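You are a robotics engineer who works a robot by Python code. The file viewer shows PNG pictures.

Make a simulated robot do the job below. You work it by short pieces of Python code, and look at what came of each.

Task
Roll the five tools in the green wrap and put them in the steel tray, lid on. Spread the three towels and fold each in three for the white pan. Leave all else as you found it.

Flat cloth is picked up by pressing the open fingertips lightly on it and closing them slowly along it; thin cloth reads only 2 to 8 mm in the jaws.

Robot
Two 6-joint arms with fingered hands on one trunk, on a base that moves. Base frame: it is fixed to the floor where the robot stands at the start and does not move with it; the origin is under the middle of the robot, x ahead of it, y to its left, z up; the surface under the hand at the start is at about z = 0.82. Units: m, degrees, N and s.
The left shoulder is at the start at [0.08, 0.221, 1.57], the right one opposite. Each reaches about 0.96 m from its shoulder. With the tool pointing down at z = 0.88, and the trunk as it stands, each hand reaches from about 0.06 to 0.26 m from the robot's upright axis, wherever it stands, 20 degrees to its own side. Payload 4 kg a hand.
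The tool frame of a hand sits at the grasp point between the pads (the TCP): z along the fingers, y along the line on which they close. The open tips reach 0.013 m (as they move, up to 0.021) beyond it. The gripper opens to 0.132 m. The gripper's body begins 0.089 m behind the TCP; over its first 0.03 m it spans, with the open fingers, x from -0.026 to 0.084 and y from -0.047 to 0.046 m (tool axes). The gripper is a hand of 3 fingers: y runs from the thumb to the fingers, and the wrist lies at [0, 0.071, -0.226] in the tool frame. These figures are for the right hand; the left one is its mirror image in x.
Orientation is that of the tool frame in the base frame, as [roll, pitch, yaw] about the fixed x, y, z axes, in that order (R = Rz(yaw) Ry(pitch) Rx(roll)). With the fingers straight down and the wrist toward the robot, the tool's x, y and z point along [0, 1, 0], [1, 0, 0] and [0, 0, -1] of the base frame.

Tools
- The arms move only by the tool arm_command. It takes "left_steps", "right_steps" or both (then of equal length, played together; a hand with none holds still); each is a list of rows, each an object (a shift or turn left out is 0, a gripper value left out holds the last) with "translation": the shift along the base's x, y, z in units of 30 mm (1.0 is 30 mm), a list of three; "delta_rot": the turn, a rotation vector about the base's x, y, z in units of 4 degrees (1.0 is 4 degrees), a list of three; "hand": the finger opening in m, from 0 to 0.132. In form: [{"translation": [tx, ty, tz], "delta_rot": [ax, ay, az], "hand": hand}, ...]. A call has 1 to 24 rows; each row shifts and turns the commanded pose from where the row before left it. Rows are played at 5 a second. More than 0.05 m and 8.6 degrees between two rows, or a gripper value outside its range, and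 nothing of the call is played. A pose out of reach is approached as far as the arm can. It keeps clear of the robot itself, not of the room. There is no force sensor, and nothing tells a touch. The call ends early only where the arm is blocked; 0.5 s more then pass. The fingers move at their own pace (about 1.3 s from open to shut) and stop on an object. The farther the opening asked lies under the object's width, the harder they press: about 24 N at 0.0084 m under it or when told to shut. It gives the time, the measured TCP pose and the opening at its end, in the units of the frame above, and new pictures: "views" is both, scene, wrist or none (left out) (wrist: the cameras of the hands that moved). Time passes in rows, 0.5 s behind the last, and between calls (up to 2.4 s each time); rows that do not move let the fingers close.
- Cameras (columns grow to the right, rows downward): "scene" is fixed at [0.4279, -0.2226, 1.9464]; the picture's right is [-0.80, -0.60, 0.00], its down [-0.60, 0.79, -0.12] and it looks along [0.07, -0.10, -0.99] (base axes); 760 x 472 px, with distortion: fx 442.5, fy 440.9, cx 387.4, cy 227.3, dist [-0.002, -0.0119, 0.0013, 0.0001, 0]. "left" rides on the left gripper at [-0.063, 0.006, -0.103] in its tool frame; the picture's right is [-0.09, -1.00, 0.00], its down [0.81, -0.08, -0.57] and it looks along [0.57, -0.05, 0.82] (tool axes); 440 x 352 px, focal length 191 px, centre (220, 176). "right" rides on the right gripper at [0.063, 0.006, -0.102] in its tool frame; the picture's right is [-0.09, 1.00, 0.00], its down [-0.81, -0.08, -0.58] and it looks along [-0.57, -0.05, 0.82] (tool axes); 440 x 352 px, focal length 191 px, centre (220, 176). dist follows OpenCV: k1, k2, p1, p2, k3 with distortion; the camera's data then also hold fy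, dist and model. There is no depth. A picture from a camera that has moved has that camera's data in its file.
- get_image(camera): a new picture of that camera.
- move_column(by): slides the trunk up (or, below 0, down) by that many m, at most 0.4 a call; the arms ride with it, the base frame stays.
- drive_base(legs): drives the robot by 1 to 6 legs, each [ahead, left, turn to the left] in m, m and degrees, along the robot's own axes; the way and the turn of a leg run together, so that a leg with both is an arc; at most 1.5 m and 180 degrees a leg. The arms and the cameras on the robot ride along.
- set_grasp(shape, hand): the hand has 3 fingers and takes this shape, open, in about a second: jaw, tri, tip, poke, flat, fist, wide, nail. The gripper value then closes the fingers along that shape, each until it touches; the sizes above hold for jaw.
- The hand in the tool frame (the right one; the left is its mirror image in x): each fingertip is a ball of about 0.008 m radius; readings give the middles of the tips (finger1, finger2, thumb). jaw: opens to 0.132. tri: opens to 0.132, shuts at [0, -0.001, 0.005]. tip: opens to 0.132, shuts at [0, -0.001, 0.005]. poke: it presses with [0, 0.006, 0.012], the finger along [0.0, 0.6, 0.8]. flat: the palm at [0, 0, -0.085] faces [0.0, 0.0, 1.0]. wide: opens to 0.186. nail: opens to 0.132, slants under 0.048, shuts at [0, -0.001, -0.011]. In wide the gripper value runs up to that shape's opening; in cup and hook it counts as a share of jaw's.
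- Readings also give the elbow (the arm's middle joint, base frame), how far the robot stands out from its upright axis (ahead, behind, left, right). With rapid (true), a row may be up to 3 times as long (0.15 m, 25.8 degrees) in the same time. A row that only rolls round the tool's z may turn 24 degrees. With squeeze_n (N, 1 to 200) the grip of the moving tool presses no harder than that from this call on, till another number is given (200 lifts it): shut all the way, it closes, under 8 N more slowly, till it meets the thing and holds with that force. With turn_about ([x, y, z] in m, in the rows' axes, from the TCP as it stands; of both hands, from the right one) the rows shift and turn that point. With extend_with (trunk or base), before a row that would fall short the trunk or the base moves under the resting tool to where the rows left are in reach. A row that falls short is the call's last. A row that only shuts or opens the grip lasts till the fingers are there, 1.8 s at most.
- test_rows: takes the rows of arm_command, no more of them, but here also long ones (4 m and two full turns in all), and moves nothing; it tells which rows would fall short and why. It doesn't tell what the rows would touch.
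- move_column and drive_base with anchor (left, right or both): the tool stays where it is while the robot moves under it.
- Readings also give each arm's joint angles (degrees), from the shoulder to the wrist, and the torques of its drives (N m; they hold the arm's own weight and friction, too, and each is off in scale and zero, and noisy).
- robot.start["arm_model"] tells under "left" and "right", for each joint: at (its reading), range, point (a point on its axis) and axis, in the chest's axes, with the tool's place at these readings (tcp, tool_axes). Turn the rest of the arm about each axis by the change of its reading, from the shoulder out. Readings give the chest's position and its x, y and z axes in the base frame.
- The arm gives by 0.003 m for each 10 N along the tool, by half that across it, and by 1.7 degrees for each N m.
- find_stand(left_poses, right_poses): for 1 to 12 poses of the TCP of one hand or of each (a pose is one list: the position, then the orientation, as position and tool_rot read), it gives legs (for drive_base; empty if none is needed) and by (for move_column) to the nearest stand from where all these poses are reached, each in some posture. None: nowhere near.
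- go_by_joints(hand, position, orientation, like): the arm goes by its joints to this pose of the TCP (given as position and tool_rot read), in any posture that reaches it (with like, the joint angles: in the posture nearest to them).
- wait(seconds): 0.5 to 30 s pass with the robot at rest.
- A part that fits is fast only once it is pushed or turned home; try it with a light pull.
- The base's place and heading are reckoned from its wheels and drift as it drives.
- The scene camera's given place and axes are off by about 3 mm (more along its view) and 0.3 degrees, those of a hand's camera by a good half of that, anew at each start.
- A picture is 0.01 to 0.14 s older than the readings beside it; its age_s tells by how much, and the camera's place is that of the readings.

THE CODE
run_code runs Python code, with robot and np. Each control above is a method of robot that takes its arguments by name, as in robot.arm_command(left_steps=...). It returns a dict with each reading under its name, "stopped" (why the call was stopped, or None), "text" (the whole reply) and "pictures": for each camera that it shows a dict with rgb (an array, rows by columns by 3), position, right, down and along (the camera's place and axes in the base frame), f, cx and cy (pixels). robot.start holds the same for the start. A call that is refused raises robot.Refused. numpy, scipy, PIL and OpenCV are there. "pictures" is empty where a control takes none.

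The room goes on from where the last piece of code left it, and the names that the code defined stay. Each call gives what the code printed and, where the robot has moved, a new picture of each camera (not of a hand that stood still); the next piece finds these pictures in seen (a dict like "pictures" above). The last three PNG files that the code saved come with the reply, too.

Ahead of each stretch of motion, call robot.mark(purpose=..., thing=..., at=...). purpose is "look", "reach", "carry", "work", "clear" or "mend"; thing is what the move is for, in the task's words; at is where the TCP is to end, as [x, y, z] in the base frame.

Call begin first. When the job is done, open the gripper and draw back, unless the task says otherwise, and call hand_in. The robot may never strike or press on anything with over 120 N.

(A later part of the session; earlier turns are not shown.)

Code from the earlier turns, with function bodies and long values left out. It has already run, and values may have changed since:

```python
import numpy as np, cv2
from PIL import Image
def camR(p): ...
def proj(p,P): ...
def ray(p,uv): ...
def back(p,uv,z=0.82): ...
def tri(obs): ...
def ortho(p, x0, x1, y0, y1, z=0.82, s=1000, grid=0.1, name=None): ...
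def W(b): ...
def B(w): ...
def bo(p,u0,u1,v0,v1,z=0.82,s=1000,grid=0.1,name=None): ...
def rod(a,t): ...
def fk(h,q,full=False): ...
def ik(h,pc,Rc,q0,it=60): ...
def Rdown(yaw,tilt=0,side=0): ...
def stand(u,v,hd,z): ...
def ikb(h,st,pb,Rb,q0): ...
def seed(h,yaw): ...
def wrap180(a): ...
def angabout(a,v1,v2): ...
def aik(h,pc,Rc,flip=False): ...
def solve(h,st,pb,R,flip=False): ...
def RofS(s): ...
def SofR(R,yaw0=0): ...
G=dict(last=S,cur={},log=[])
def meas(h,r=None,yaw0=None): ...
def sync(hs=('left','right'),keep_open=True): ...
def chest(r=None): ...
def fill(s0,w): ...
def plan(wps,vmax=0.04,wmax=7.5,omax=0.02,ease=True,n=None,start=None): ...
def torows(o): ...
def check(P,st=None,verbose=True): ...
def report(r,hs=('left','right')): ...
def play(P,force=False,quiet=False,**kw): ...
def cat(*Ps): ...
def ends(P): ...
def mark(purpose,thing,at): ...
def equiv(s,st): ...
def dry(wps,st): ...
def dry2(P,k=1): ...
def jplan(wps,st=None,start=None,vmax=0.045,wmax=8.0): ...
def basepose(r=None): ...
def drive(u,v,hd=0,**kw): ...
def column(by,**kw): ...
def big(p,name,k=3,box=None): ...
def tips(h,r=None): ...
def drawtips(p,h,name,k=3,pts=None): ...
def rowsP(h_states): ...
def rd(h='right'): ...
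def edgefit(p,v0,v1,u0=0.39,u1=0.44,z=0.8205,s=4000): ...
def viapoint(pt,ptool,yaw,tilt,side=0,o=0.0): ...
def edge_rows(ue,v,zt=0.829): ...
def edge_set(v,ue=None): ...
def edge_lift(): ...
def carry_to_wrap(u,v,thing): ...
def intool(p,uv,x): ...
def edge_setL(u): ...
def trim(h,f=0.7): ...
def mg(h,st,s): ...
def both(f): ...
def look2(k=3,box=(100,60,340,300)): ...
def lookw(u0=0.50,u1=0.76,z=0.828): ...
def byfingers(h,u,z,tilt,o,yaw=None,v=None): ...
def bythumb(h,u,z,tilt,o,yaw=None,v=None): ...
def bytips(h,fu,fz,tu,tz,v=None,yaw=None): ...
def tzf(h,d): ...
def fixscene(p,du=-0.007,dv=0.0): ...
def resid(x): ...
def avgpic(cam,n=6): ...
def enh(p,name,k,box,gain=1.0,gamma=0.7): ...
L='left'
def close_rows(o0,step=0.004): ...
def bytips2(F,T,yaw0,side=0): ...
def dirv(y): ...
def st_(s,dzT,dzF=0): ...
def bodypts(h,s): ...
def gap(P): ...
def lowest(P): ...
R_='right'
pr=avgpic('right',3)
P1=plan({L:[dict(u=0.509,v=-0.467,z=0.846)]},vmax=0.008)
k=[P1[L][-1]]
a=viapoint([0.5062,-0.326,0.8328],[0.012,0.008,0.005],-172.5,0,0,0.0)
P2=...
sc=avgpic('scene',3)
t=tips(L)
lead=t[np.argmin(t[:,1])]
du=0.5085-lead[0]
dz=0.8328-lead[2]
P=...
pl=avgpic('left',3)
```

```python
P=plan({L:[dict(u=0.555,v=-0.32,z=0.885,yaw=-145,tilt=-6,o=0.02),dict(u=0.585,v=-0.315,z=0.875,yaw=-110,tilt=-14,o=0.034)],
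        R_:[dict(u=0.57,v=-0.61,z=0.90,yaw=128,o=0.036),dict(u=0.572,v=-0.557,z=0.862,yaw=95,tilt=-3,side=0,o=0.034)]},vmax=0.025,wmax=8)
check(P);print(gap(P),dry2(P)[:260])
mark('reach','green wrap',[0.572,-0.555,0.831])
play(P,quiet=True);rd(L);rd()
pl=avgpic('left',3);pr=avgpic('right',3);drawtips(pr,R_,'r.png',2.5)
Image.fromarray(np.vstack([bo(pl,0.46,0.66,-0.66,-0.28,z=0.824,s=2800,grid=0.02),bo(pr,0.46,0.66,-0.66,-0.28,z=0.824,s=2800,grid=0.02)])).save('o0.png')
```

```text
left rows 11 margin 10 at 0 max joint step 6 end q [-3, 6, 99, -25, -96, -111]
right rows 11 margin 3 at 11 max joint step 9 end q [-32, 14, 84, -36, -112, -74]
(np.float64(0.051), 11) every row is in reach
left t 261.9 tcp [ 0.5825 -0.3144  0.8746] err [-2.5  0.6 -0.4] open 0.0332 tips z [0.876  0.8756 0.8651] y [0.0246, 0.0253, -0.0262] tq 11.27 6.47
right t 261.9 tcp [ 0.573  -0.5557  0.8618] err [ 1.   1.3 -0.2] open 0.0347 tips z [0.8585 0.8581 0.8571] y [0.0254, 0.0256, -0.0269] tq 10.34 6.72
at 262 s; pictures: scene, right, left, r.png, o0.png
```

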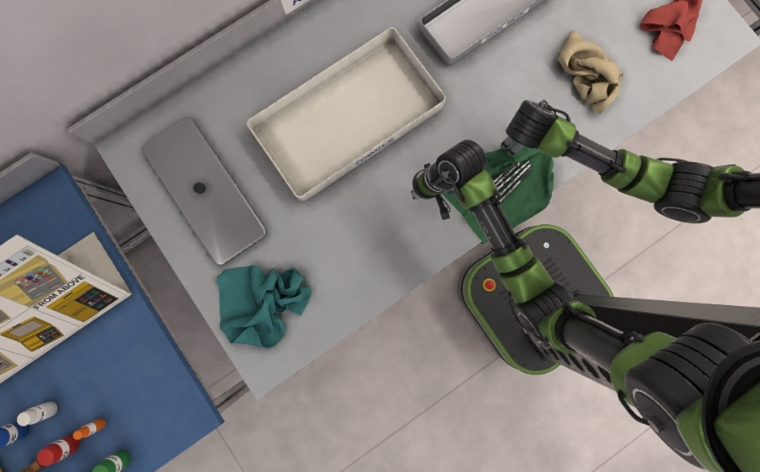

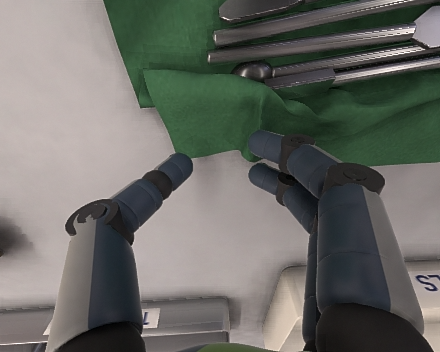

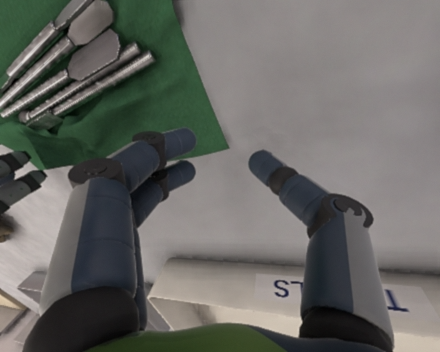

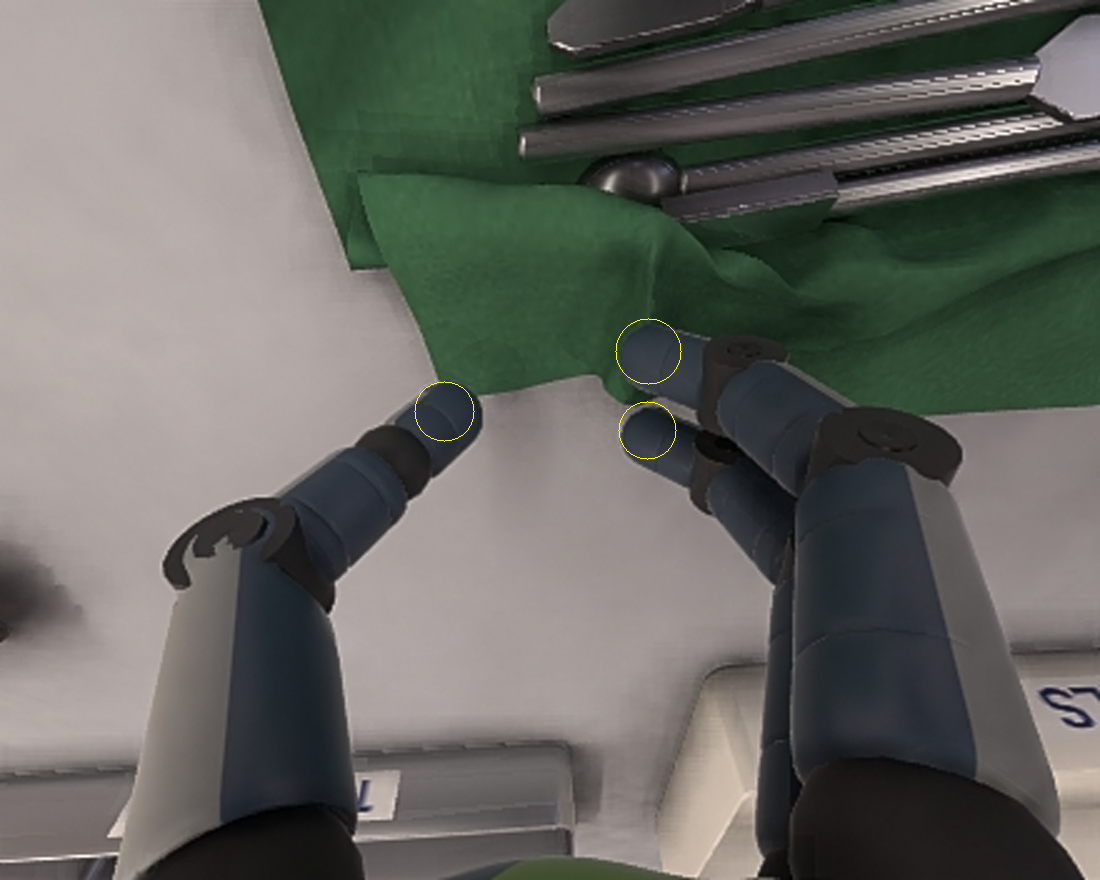

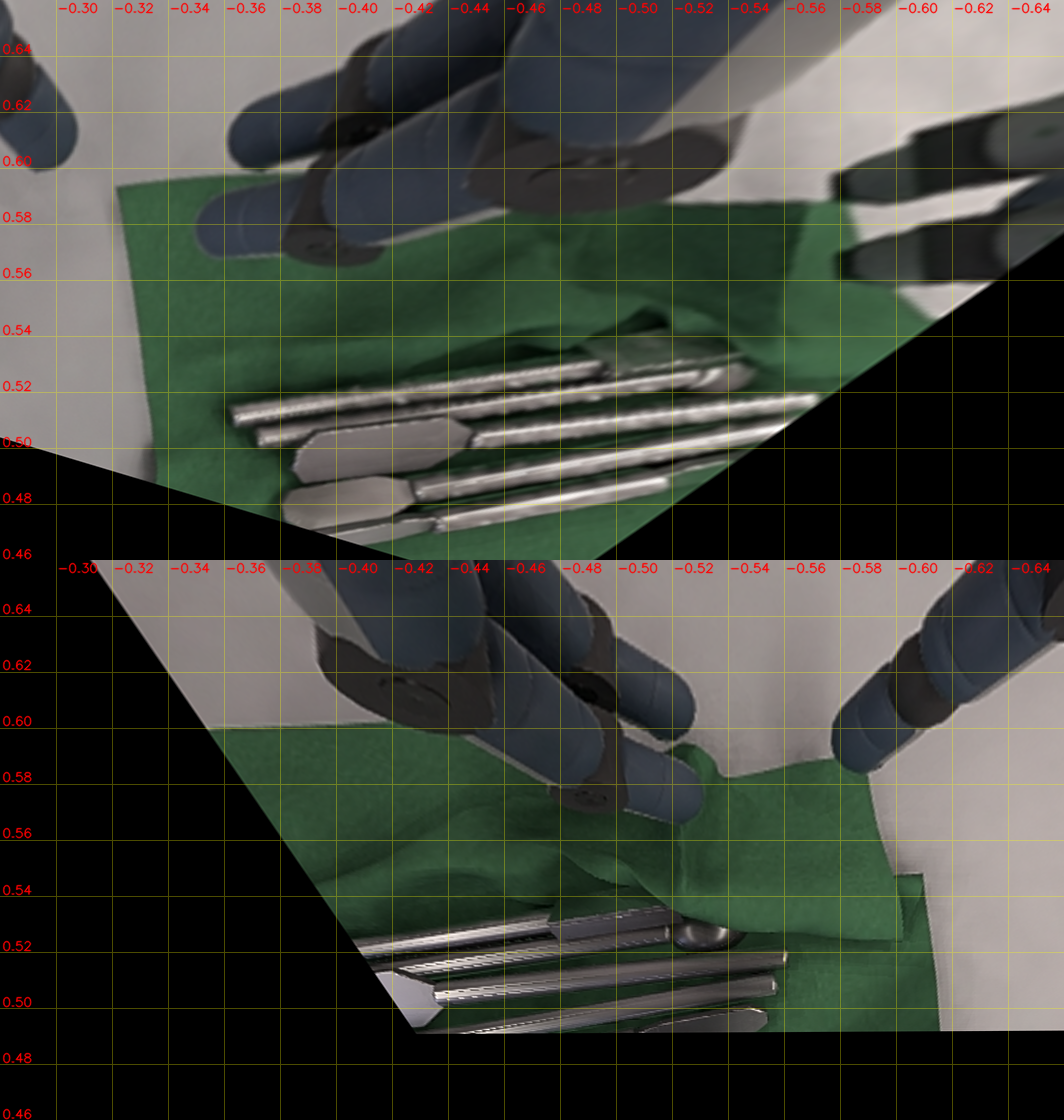

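```python
def seq(start,h,ws):
    k=[start.copy()]
    for w in ws:k.append(fill(k[-1],w))
    return {h:np.array(k)}
trim(R_,0.6)
P1=plan({R_:[dict(u=0.5805,v=-0.557,z=0.8375,tilt=0,side=-2,o=0.031),dict(z=0.8303)]},vmax=[0.013,0.005])
P2=seq(P1[R_][-1],R_,close_rows(0.031))
P3=plan({R_:[dict(dz=0.01,tilt=-3),dict(u=0.597,v=-0.58,z=0.848,tilt=-15,side=0)]},vmax=0.012,start=ends(P2))
P=cat(P1,P2,P3);check(P);print(gap(P),dry2(P)[:260])
play(P,quiet=True,squeeze_n=24);rd()
pl=avgpic('left',3);pr=avgpic('right',3);drawtips(pr,R_,'r.png',2.5);enh(pl,'l.png',4,(0,40,260,260),1.15)
```

```text
right rows 18 margin 3 at 0 max joint step 4 end q [-22, 13, 84, -25, -104, -78]
(np.float64(0.046), 2) every row is in reach
right t 266.4 tcp [ 0.5974 -0.5807  0.8469] err [ 0.4 -0.7 -1.1] open 0.0061 tips z [0.8466 0.8463 0.8462] y [0.0069, 0.002, -0.0027] tq 10.53 7.19
at 267 s; pictures: scene, right, r.png, l.png
```

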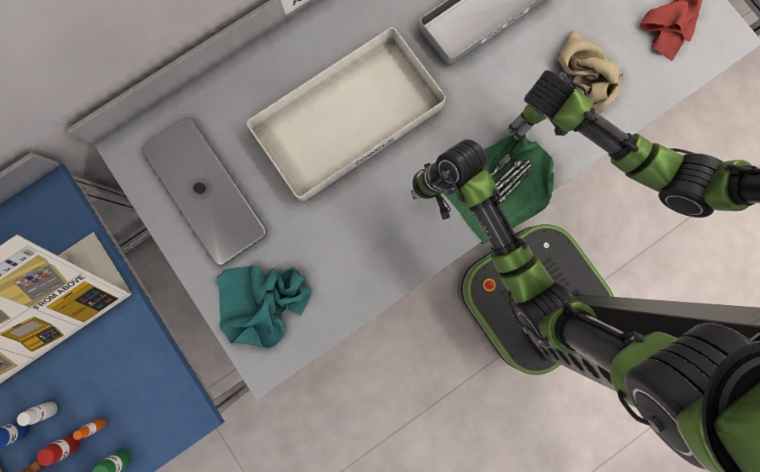

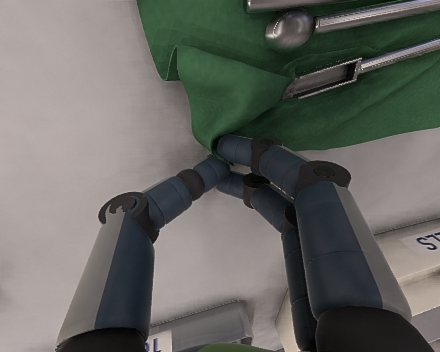

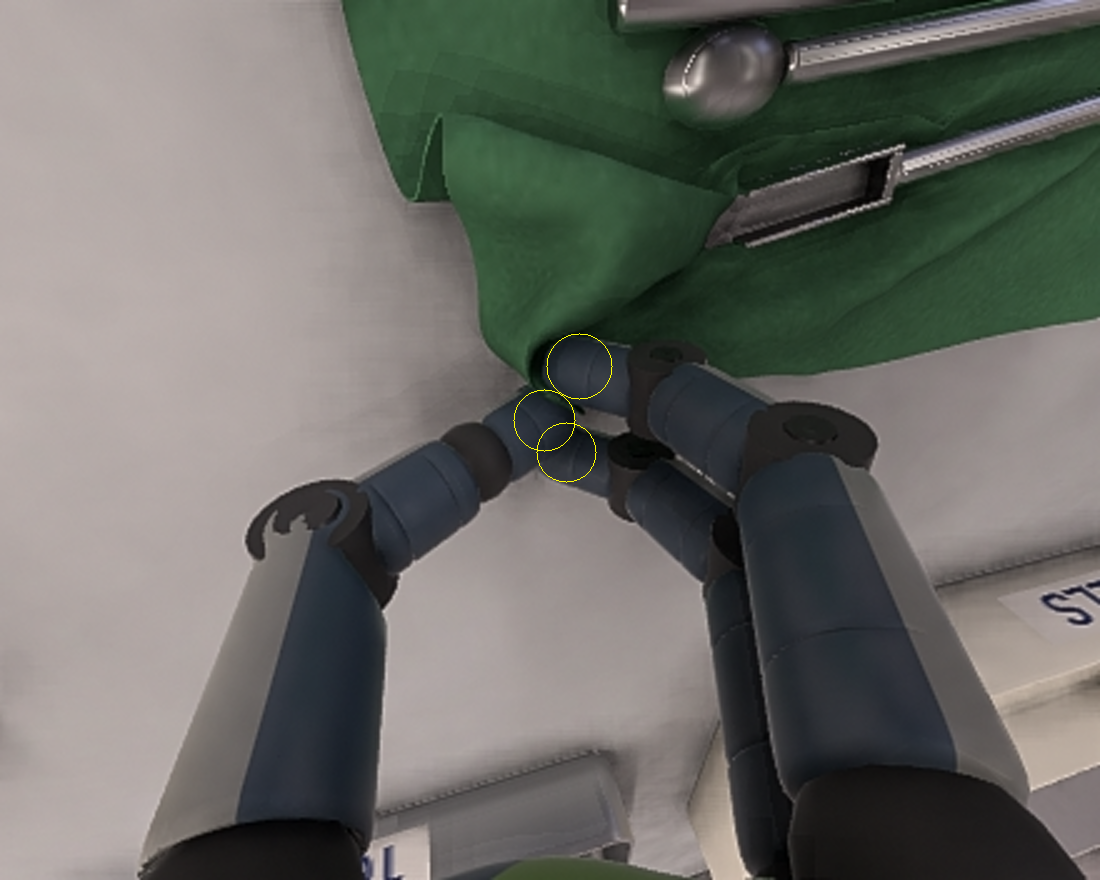

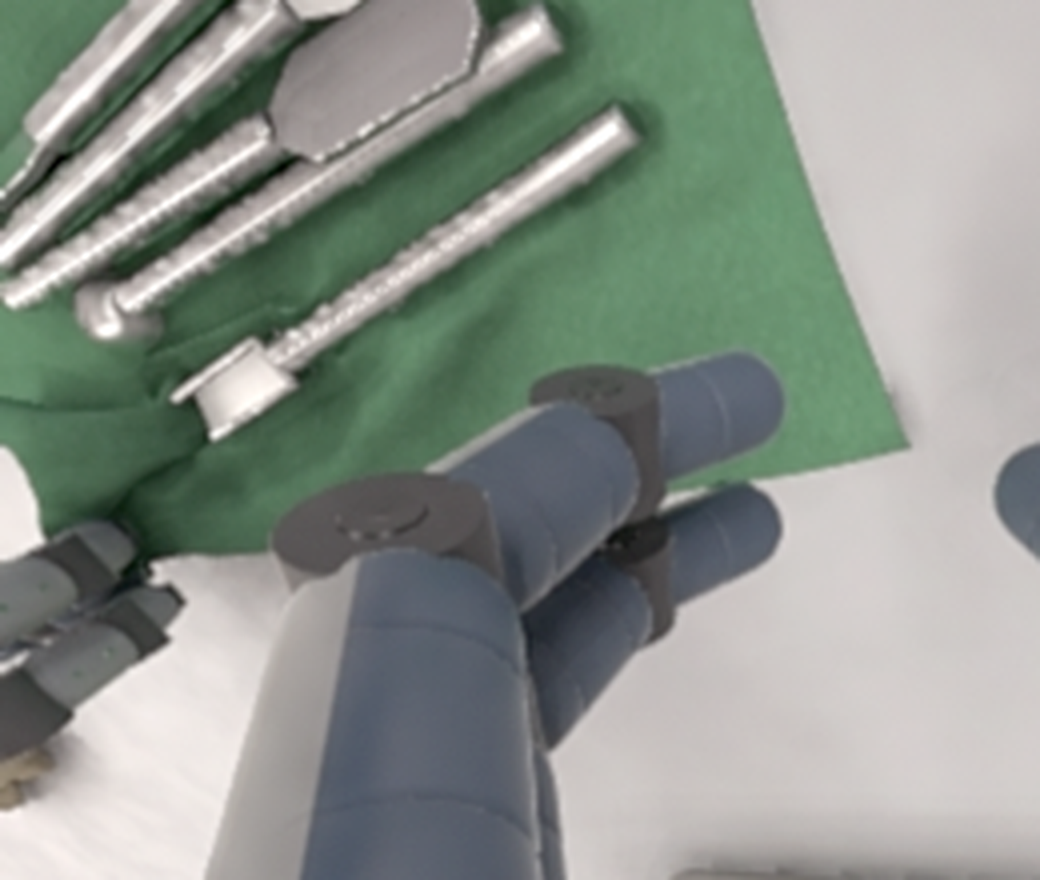

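```python
c=B(back(pl,(226.5,151.5),0.8225));e=B(back(pl,(170,163),0.8225));print(c,e,np.degrees(np.arctan2(*(e-c)[[1,0]])))
trim(L,0.6)
yl=-86;d=dirv(yl);n=dirv(yl-90)
tc=c+d*(0.008+0.0245)+n*0.0065
P1=plan({L:[dict(u=tc[0],v=tc[1]+0.004,z=0.85,yaw=-92,tilt=-3,side=2,o=0.032),dict(u=tc[0],v=tc[1],z=0.8375,yaw=yl,tilt=0,side=2,o=0.032),dict(z=0.8303)]},vmax=[0.02,0.011,0.005])
P2=seq(P1[L][-1],L,close_rows(0.032))
P3=plan({L:[dict(dz=0.01,tilt=-3),dict(du=0.004,dv=0.006,z=0.848,tilt=-10,side=0)]},vmax=0.012,start=ends(P2))
P=cat(P1,P2,P3);check(P);print(tc,gap(P),dry2(P)[:260])
play(P,quiet=True,squeeze_n=24);rd(L)
pl=avgpic('left',3);pr=avgpic('right',3);drawtips(pl,L,'l.png',2.5);enh(pr,'r.png',4,(120,0,440,200),1.15)
```

```text
[ 0.59762055 -0.32517208  0.8225    ] [ 0.60210957 -0.38709881  0.8225    ] -85.85392261905287
left rows 18 margin 9 at 5 max joint step 10 end q [-10, 9, 90, -30, -105, -82]
[ 0.59340347 -0.35804633  0.8225    ] (np.float64(0.022), 5) every row is in reach
left t 271.5 tcp [ 0.5957 -0.3527  0.8479] err [-1.7 -0.6 -0.1] open 0.004 tips z [0.8462 0.8471 0.8484] y [0.009, 0.0024, -0.0013] tq 11.53 5.57
at 274 s; pictures: scene, left, l.png, r.png
```

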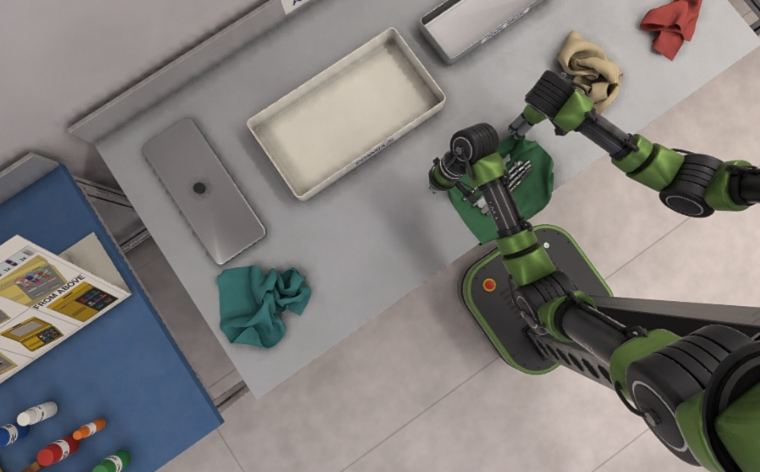

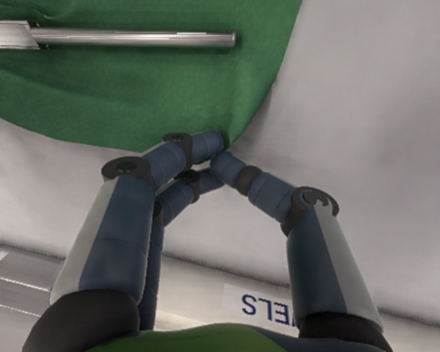

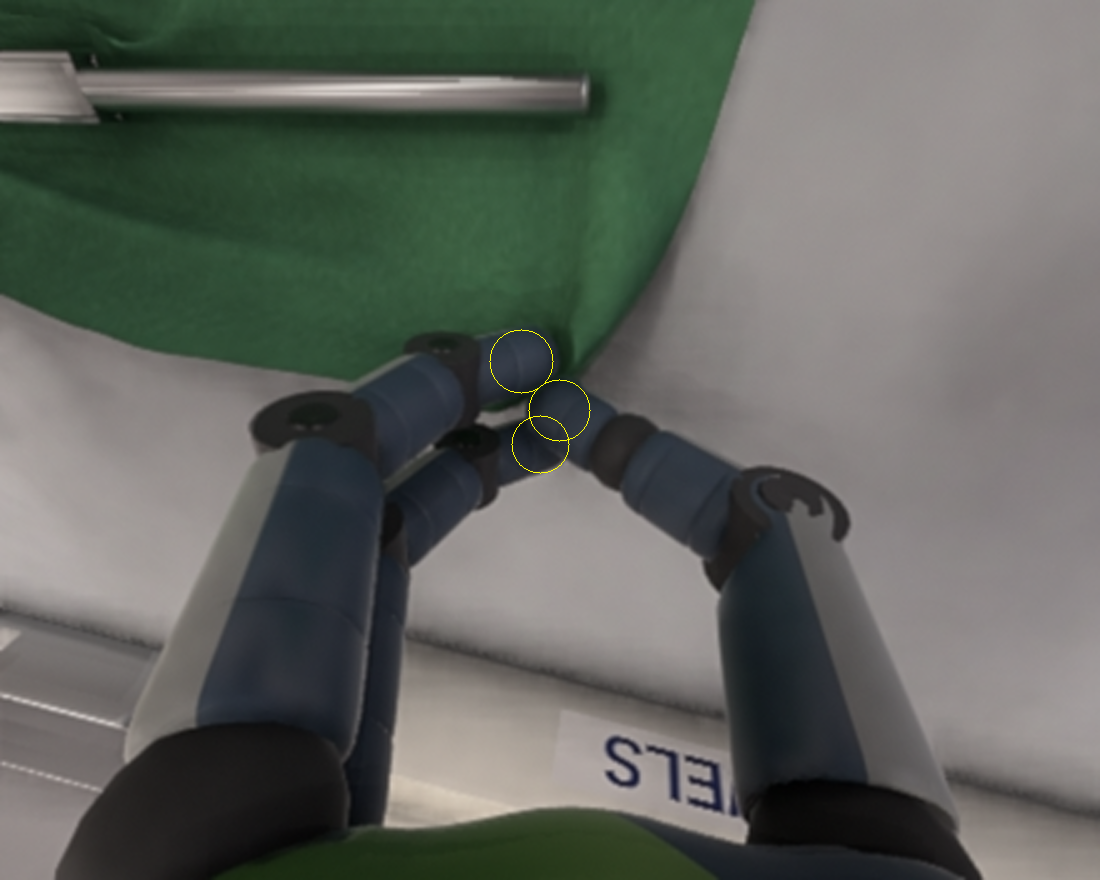

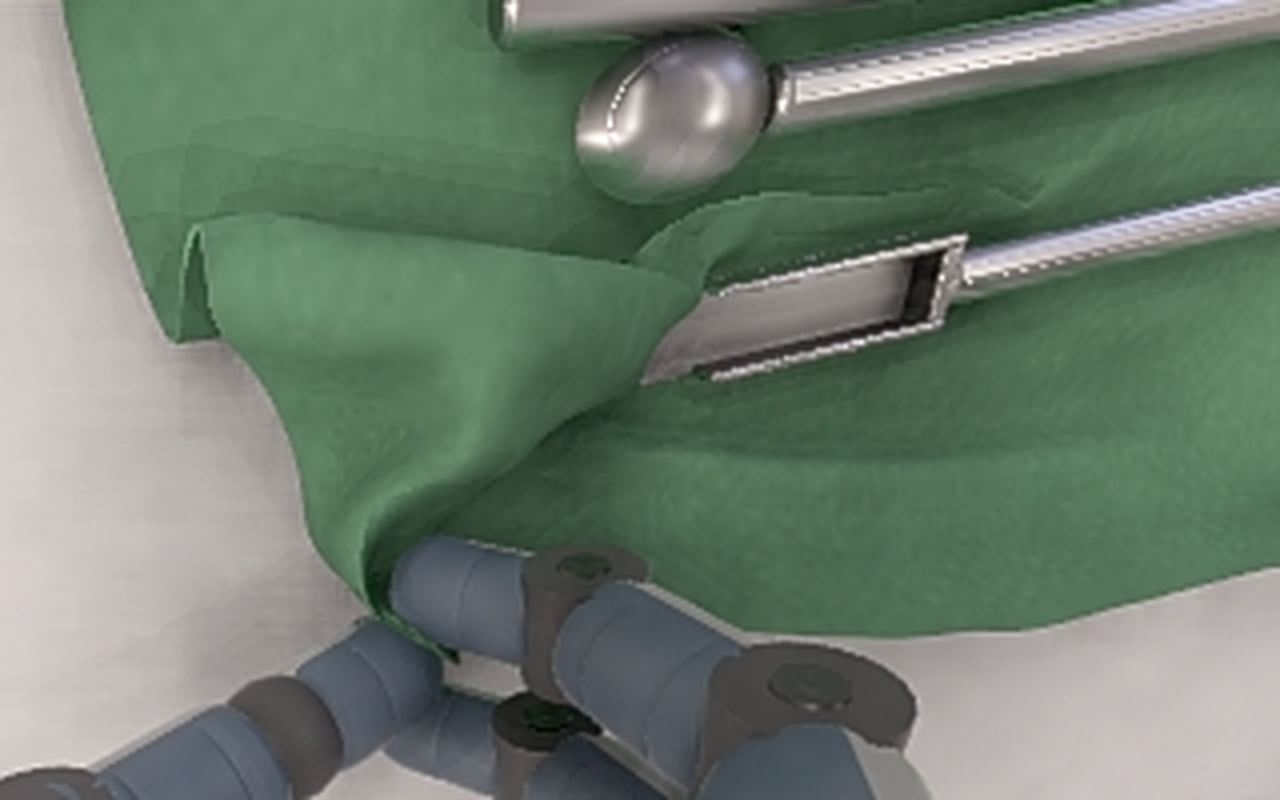

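```python
print(RofS([0,0,0,95,0,-20])[:,2],RofS([0,0,0,-86,0,20])[:,2])
P=plan({L:[dict(u=0.635,v=-0.350,z=0.844,yaw=-89),dict(u=0.706,v=-0.349,z=0.845,yaw=-90,tilt=-10)],
        R_:[dict(u=0.648,v=-0.583,z=0.844,yaw=93,tilt=-13),dict(u=0.706,v=-0.584,z=0.845,yaw=92,tilt=-12)]},vmax=0.012)
check(P);print(gap(P),dry2(P)[:260])
mark('work','green wrap',[0.706,-0.467,0.845])
play(P,quiet=True);rd(L);rd()
pl=avgpic('left',3);pr=avgpic('right',3);sc=avgpic('scene',3)
Image.fromarray(np.hstack([pl['rgb'],pr['rgb']])).resize((1540,616),Image.BICUBIC).save('lr.png')
Image.fromarray(bo(fixscene(sc),0.38,0.76,-0.68,-0.26,z=0.825,s=2400,grid=0.02)).save('o0.png')
```

```text
[ 0.34071865  0.02980902 -0.93969262] [ 0.341187    0.02385812 -0.93969262]
left rows 12 margin 10 at 0 max joint step 3 end q [-8, 26, 65, -30, -95, -83]
right rows 12 margin 11 at 0 max joint step 3 end q [-19, 32, 55, -27, -95, -74]
(np.float64(0.062), 12) every row is in reach
left t 280.0 tcp [ 0.7044 -0.351   0.8444] err [-1.6 -2.  -0.6] open 0.0027 tips z [0.8415 0.8436 0.8449] y [0.0093, 0.0024, -0.0002] tq 16.9 5.59
right t 280.0 tcp [ 0.7077 -0.5835  0.8434] err [ 1.7  0.5 -1.6] open 0.0033 tips z [0.8409 0.842  0.8447] y [0.0076, 0.0019, -0.0015] tq 14.4 7.05
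at 280 s; pictures: scene, right, left, lr.png, o0.png
```

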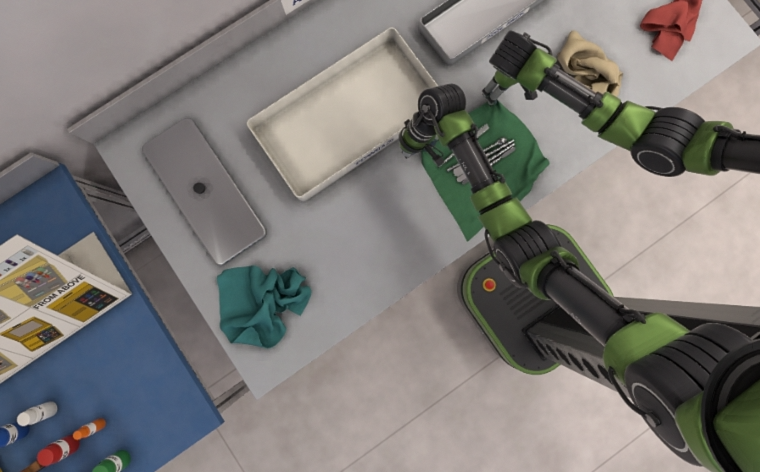

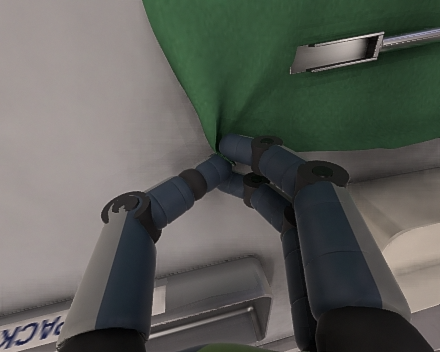

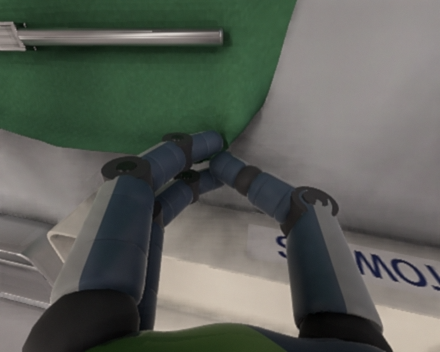

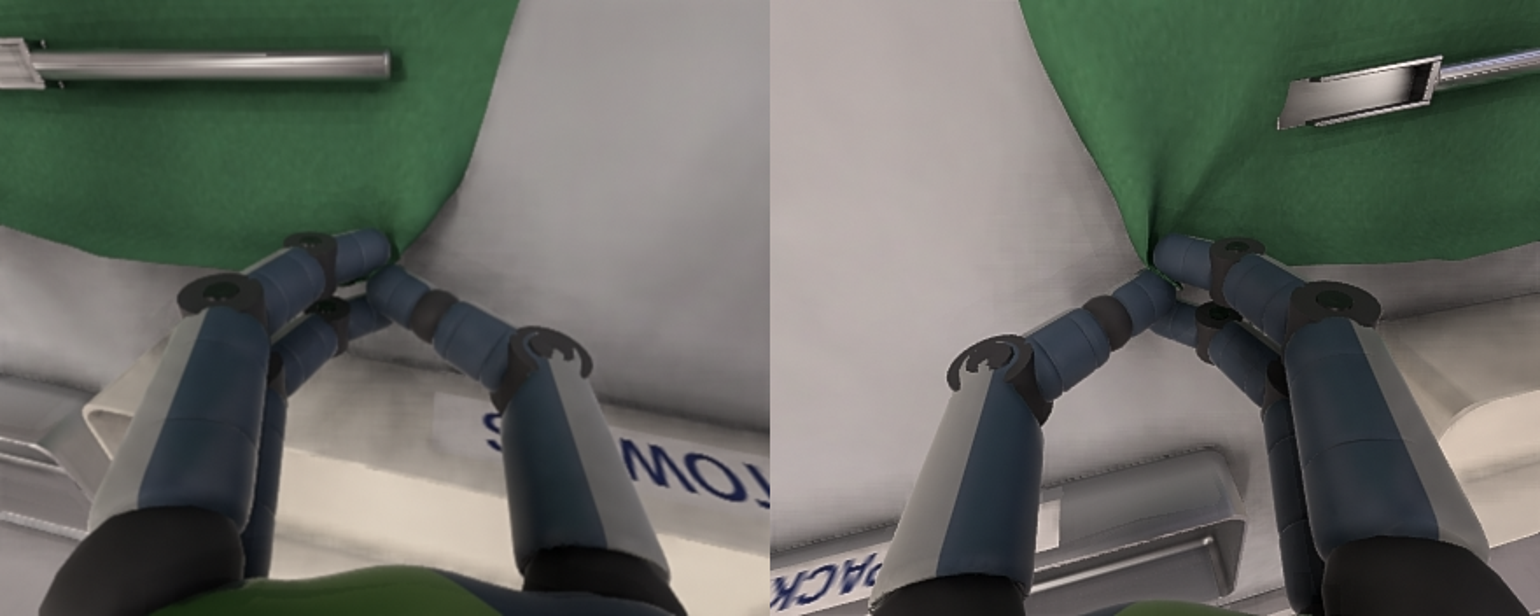

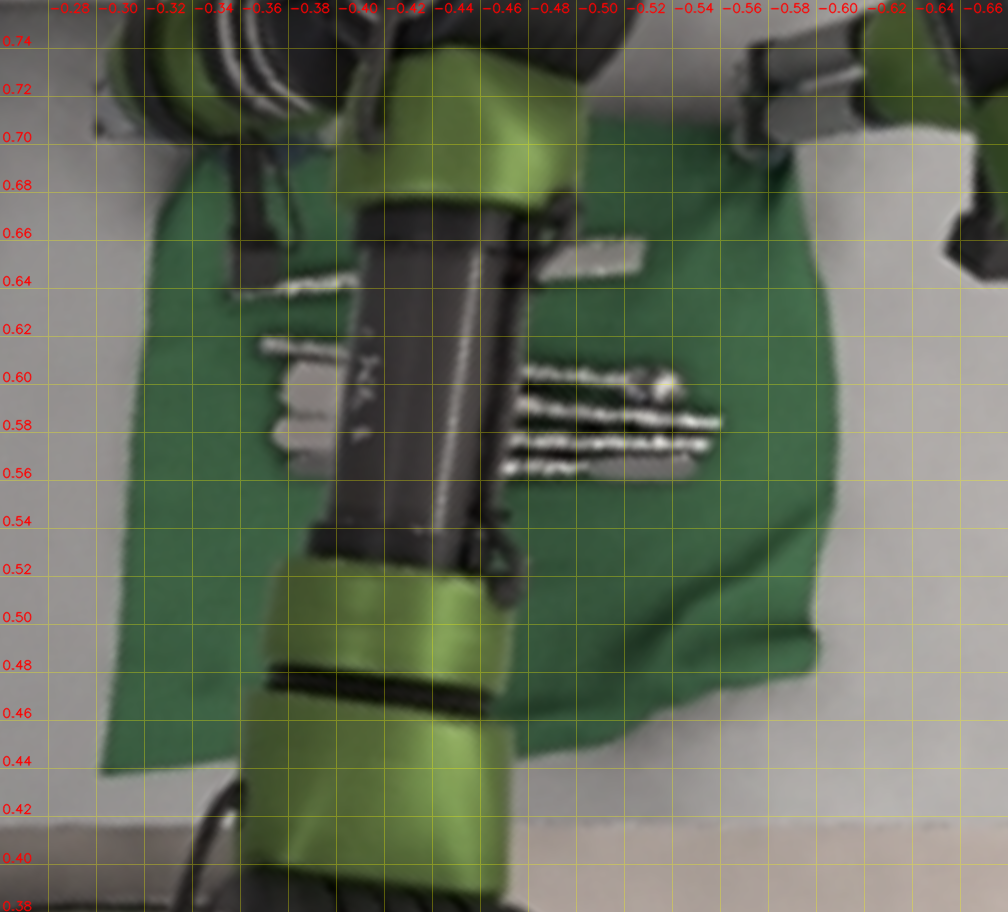

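```python
sc=avgpic('scene',10)
a=bo(fixscene(sc),0.40,0.60,-0.66,-0.44,z=0.825,s=4500,grid=1)
a=(np.clip((a/255.)**0.8*1.7,0,1)*255).astype(np.uint8)
Image.fromarray(a).save('o0.png')
```

```text
at 280 s; pictures: o0.png
```

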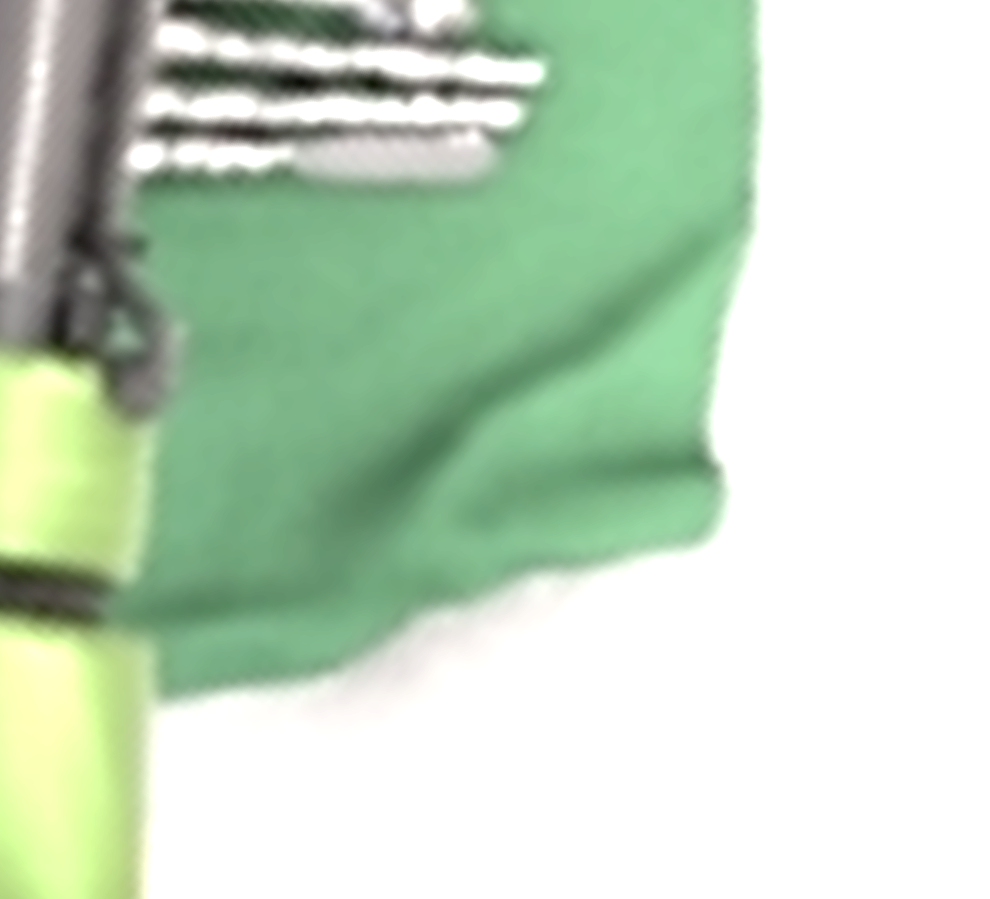

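```python
arc=[(0.692,0.875,6),(0.655,0.913,14),(0.61,0.944,22),(0.575,0.962,28)]
P=plan({L:[dict(u=u,z=z,side=s) for u,z,s in arc],R_:[dict(u=u,z=z,side=-s) for u,z,s in arc]},vmax=[0.016,0.014,0.012,0.01])
check(P);print(gap(P),dry2(P)[:260])
mark('work','green wrap',[0.575,-0.467,0.962])
play(P,quiet=True);rd(L);rd()
def look3(u0=0.38,u1=0.76,v0=-0.68,v1=-0.26,z=0.825,s=2400,n=3):
    global pl,pr,sc
    pl=avgpic('left',n);pr=avgpic('right',n);sc=avgpic('scene',n)
    a=np.hstack([pl['rgb'],pr['rgb']]);a=(np.clip((a/255.)**0.8*1.12,0,1)*255).astype(np.uint8)
    Image.fromarray(a).resize((1760,704),Image.BICUBIC).save('lr.png')
    Image.fromarray(bo(fixscene(sc),u0,u1,v0,v1,z=z,s=s,grid=0.02 if s>1500 else 0.05)).save('o0.png')
look3()
```

```text
left rows 16 margin 14 at 9 max joint step 7 end q [-15, -8, 124, -37, -99, -74]
right rows 16 margin 9 at 15 max joint step 8 end q [-32, -1, 117, -39, -106, -62]
(np.float64(0.055), 16) every row is in reach
left t 283.8 tcp [ 0.5756 -0.3503  0.9616] err [ 0.6 -1.3 -0.4] open 0.0026 tips z [0.9537 0.9667 0.962 ] y [0.0093, 0.0024, -0.0002] tq 6.0 6.17
right t 283.8 tcp [ 0.5765 -0.5838  0.9604] err [ 1.5  0.2 -1.6] open 0.0032 tips z [0.9528 0.9648 0.9612] y [0.0076, 0.0019, -0.0003] tq 6.08 7.26
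at 284 s; pictures: scene, right, left, lr.png, o0.png
```

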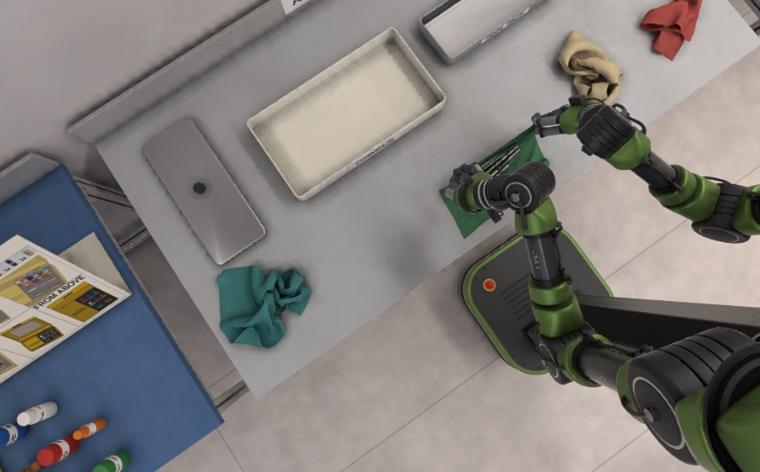

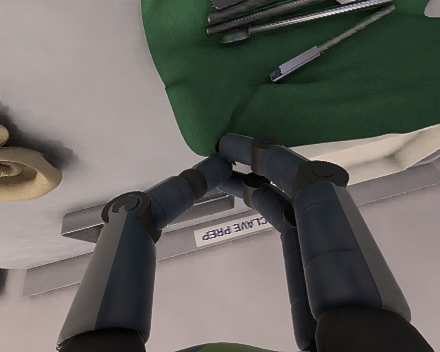

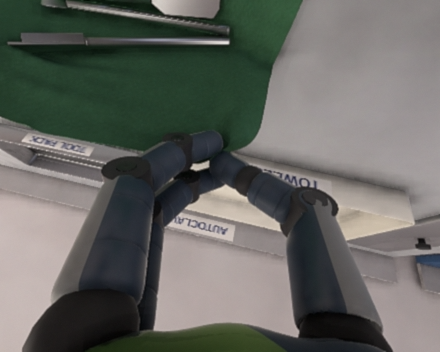

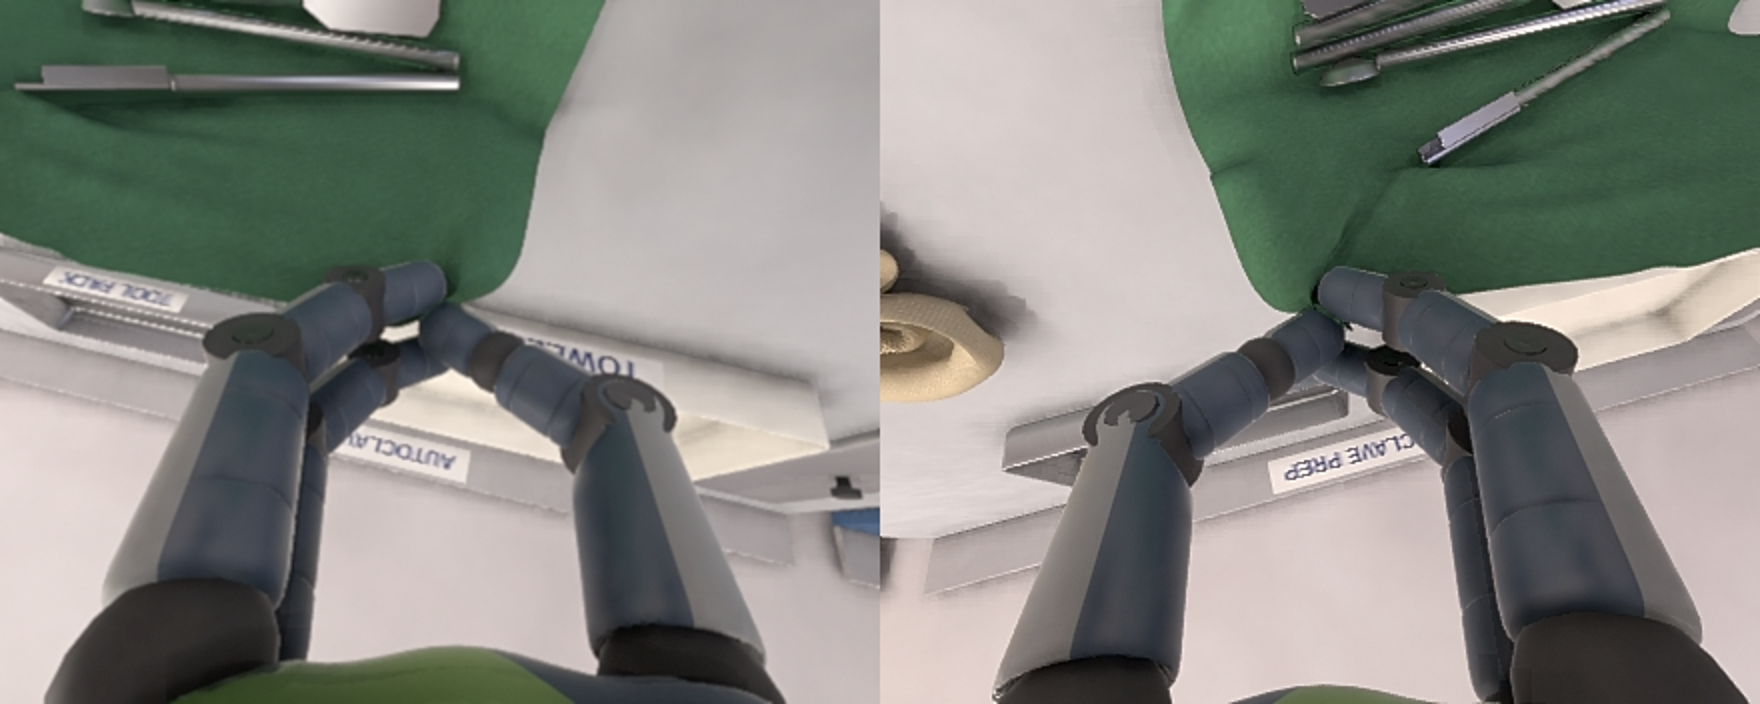

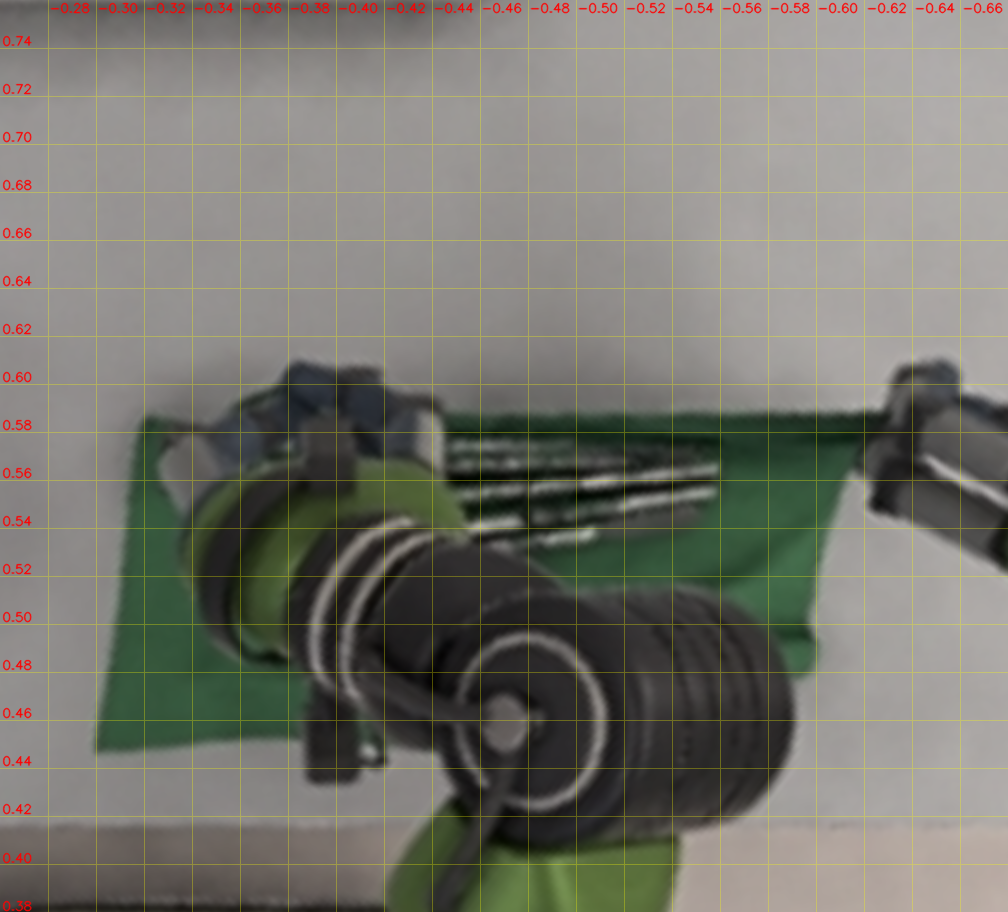

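```python
X,res=tri([(pl,(8.5,43)),(pr,(272,81))]);print('scoop tip',np.round(B(X),3),res)
arc=[(0.615,0.939,22),(0.66,0.905,14),(0.694,0.868,6),(0.708,0.839,0)]
P1=plan({L:[dict(u=u,z=z,side=s,tilt=-8) for u,z,s in arc],R_:[dict(u=u,z=z,side=-s,tilt=-9) for u,z,s in arc]},vmax=[0.018,0.02,0.02,0.014])
e=ends(P1)
P2={**seq(e[L],L,[dict(o=0.012,dv=0.002),dict(o=0.026,dv=0.003,dz=0.003),dict(o=0.034,dz=0.012)]),**seq(e[R_],R_,[dict(o=0.012,dv=-0.002),dict(o=0.026,dv=-0.003,dz=0.003),dict(o=0.034,dz=0.012)])}
P=cat(P1,P2);check(P);print(gap(P))
mark('mend','green wrap',[0.708,-0.467,0.839])
play(P,quiet=True)
for z in (1.431,1.50,1.55):
  st=stand(0.088,-0.523,-1,z)
  print(z,'L',[(y,s,mg(L,st,[0.453,-0.335,0.8305,y,0,s])) for y in (-90,-105,-120,90,105) for s in (0,6)],'\n   R',[(y,mg(R_,st,[0.48,-0.57,0.8305,y,0,0])) for y in (90,105,120,-90,-105,-75)])
look3()
```

```text
scoop tip [ 0.568 -0.528  0.904] [array([0. , 0.2]), array([-0. , -0.2])]
left rows 15 margin 15 at 4 max joint step 7 end q [-8, 27, 65, -32, -96, -84]
right rows 15 margin 9 at 1 max joint step 8 end q [-20, 33, 55, -30, -97, -74]
(np.float64(0.04), 3)
1.431 L [(-90, 0, 7), (-90, 6, 11), (-105, 0, 17), (-105, 6, 22), (-120, 0, 27), (-120, 6, 32), (90, 0, 16), (90, 6, 11), (105, 0, 26), (105, 6, 20)] 
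   R [(90, -3), (105, 5), (120, 14), (-90, 31), (-105, 41), (-75, 21)]
1.5 L [(-90, 0, 16), (-90, 6, 20), (-105, 0, 25), (-105, 6, 30), (-120, 0, 36), (-120, 6, 41), (90, 0, 24), (90, 6, 20), (105, 0, 34), (105, 6, 29)] 
   R [(90, 7), (105, 14), (120, 23), (-90, 40), (-105, 50), (-75, 30)]
1.55 L [(-90, 0, 23), (-90, 6, 27), (-105, 0, 32), (-105, 6, 37), (-120, 0, 42), (-120, 6, 48), (90, 0, 31), (90, 6, 27), (105, 0, 41), (105, 6, 35)] 
   R [(90, 15), (105, 22), (120, 30), (-90, 47), (-105, 57), (-75, 37)]
at 287 s; pictures: scene, right, left, lr.png, o0.png
```

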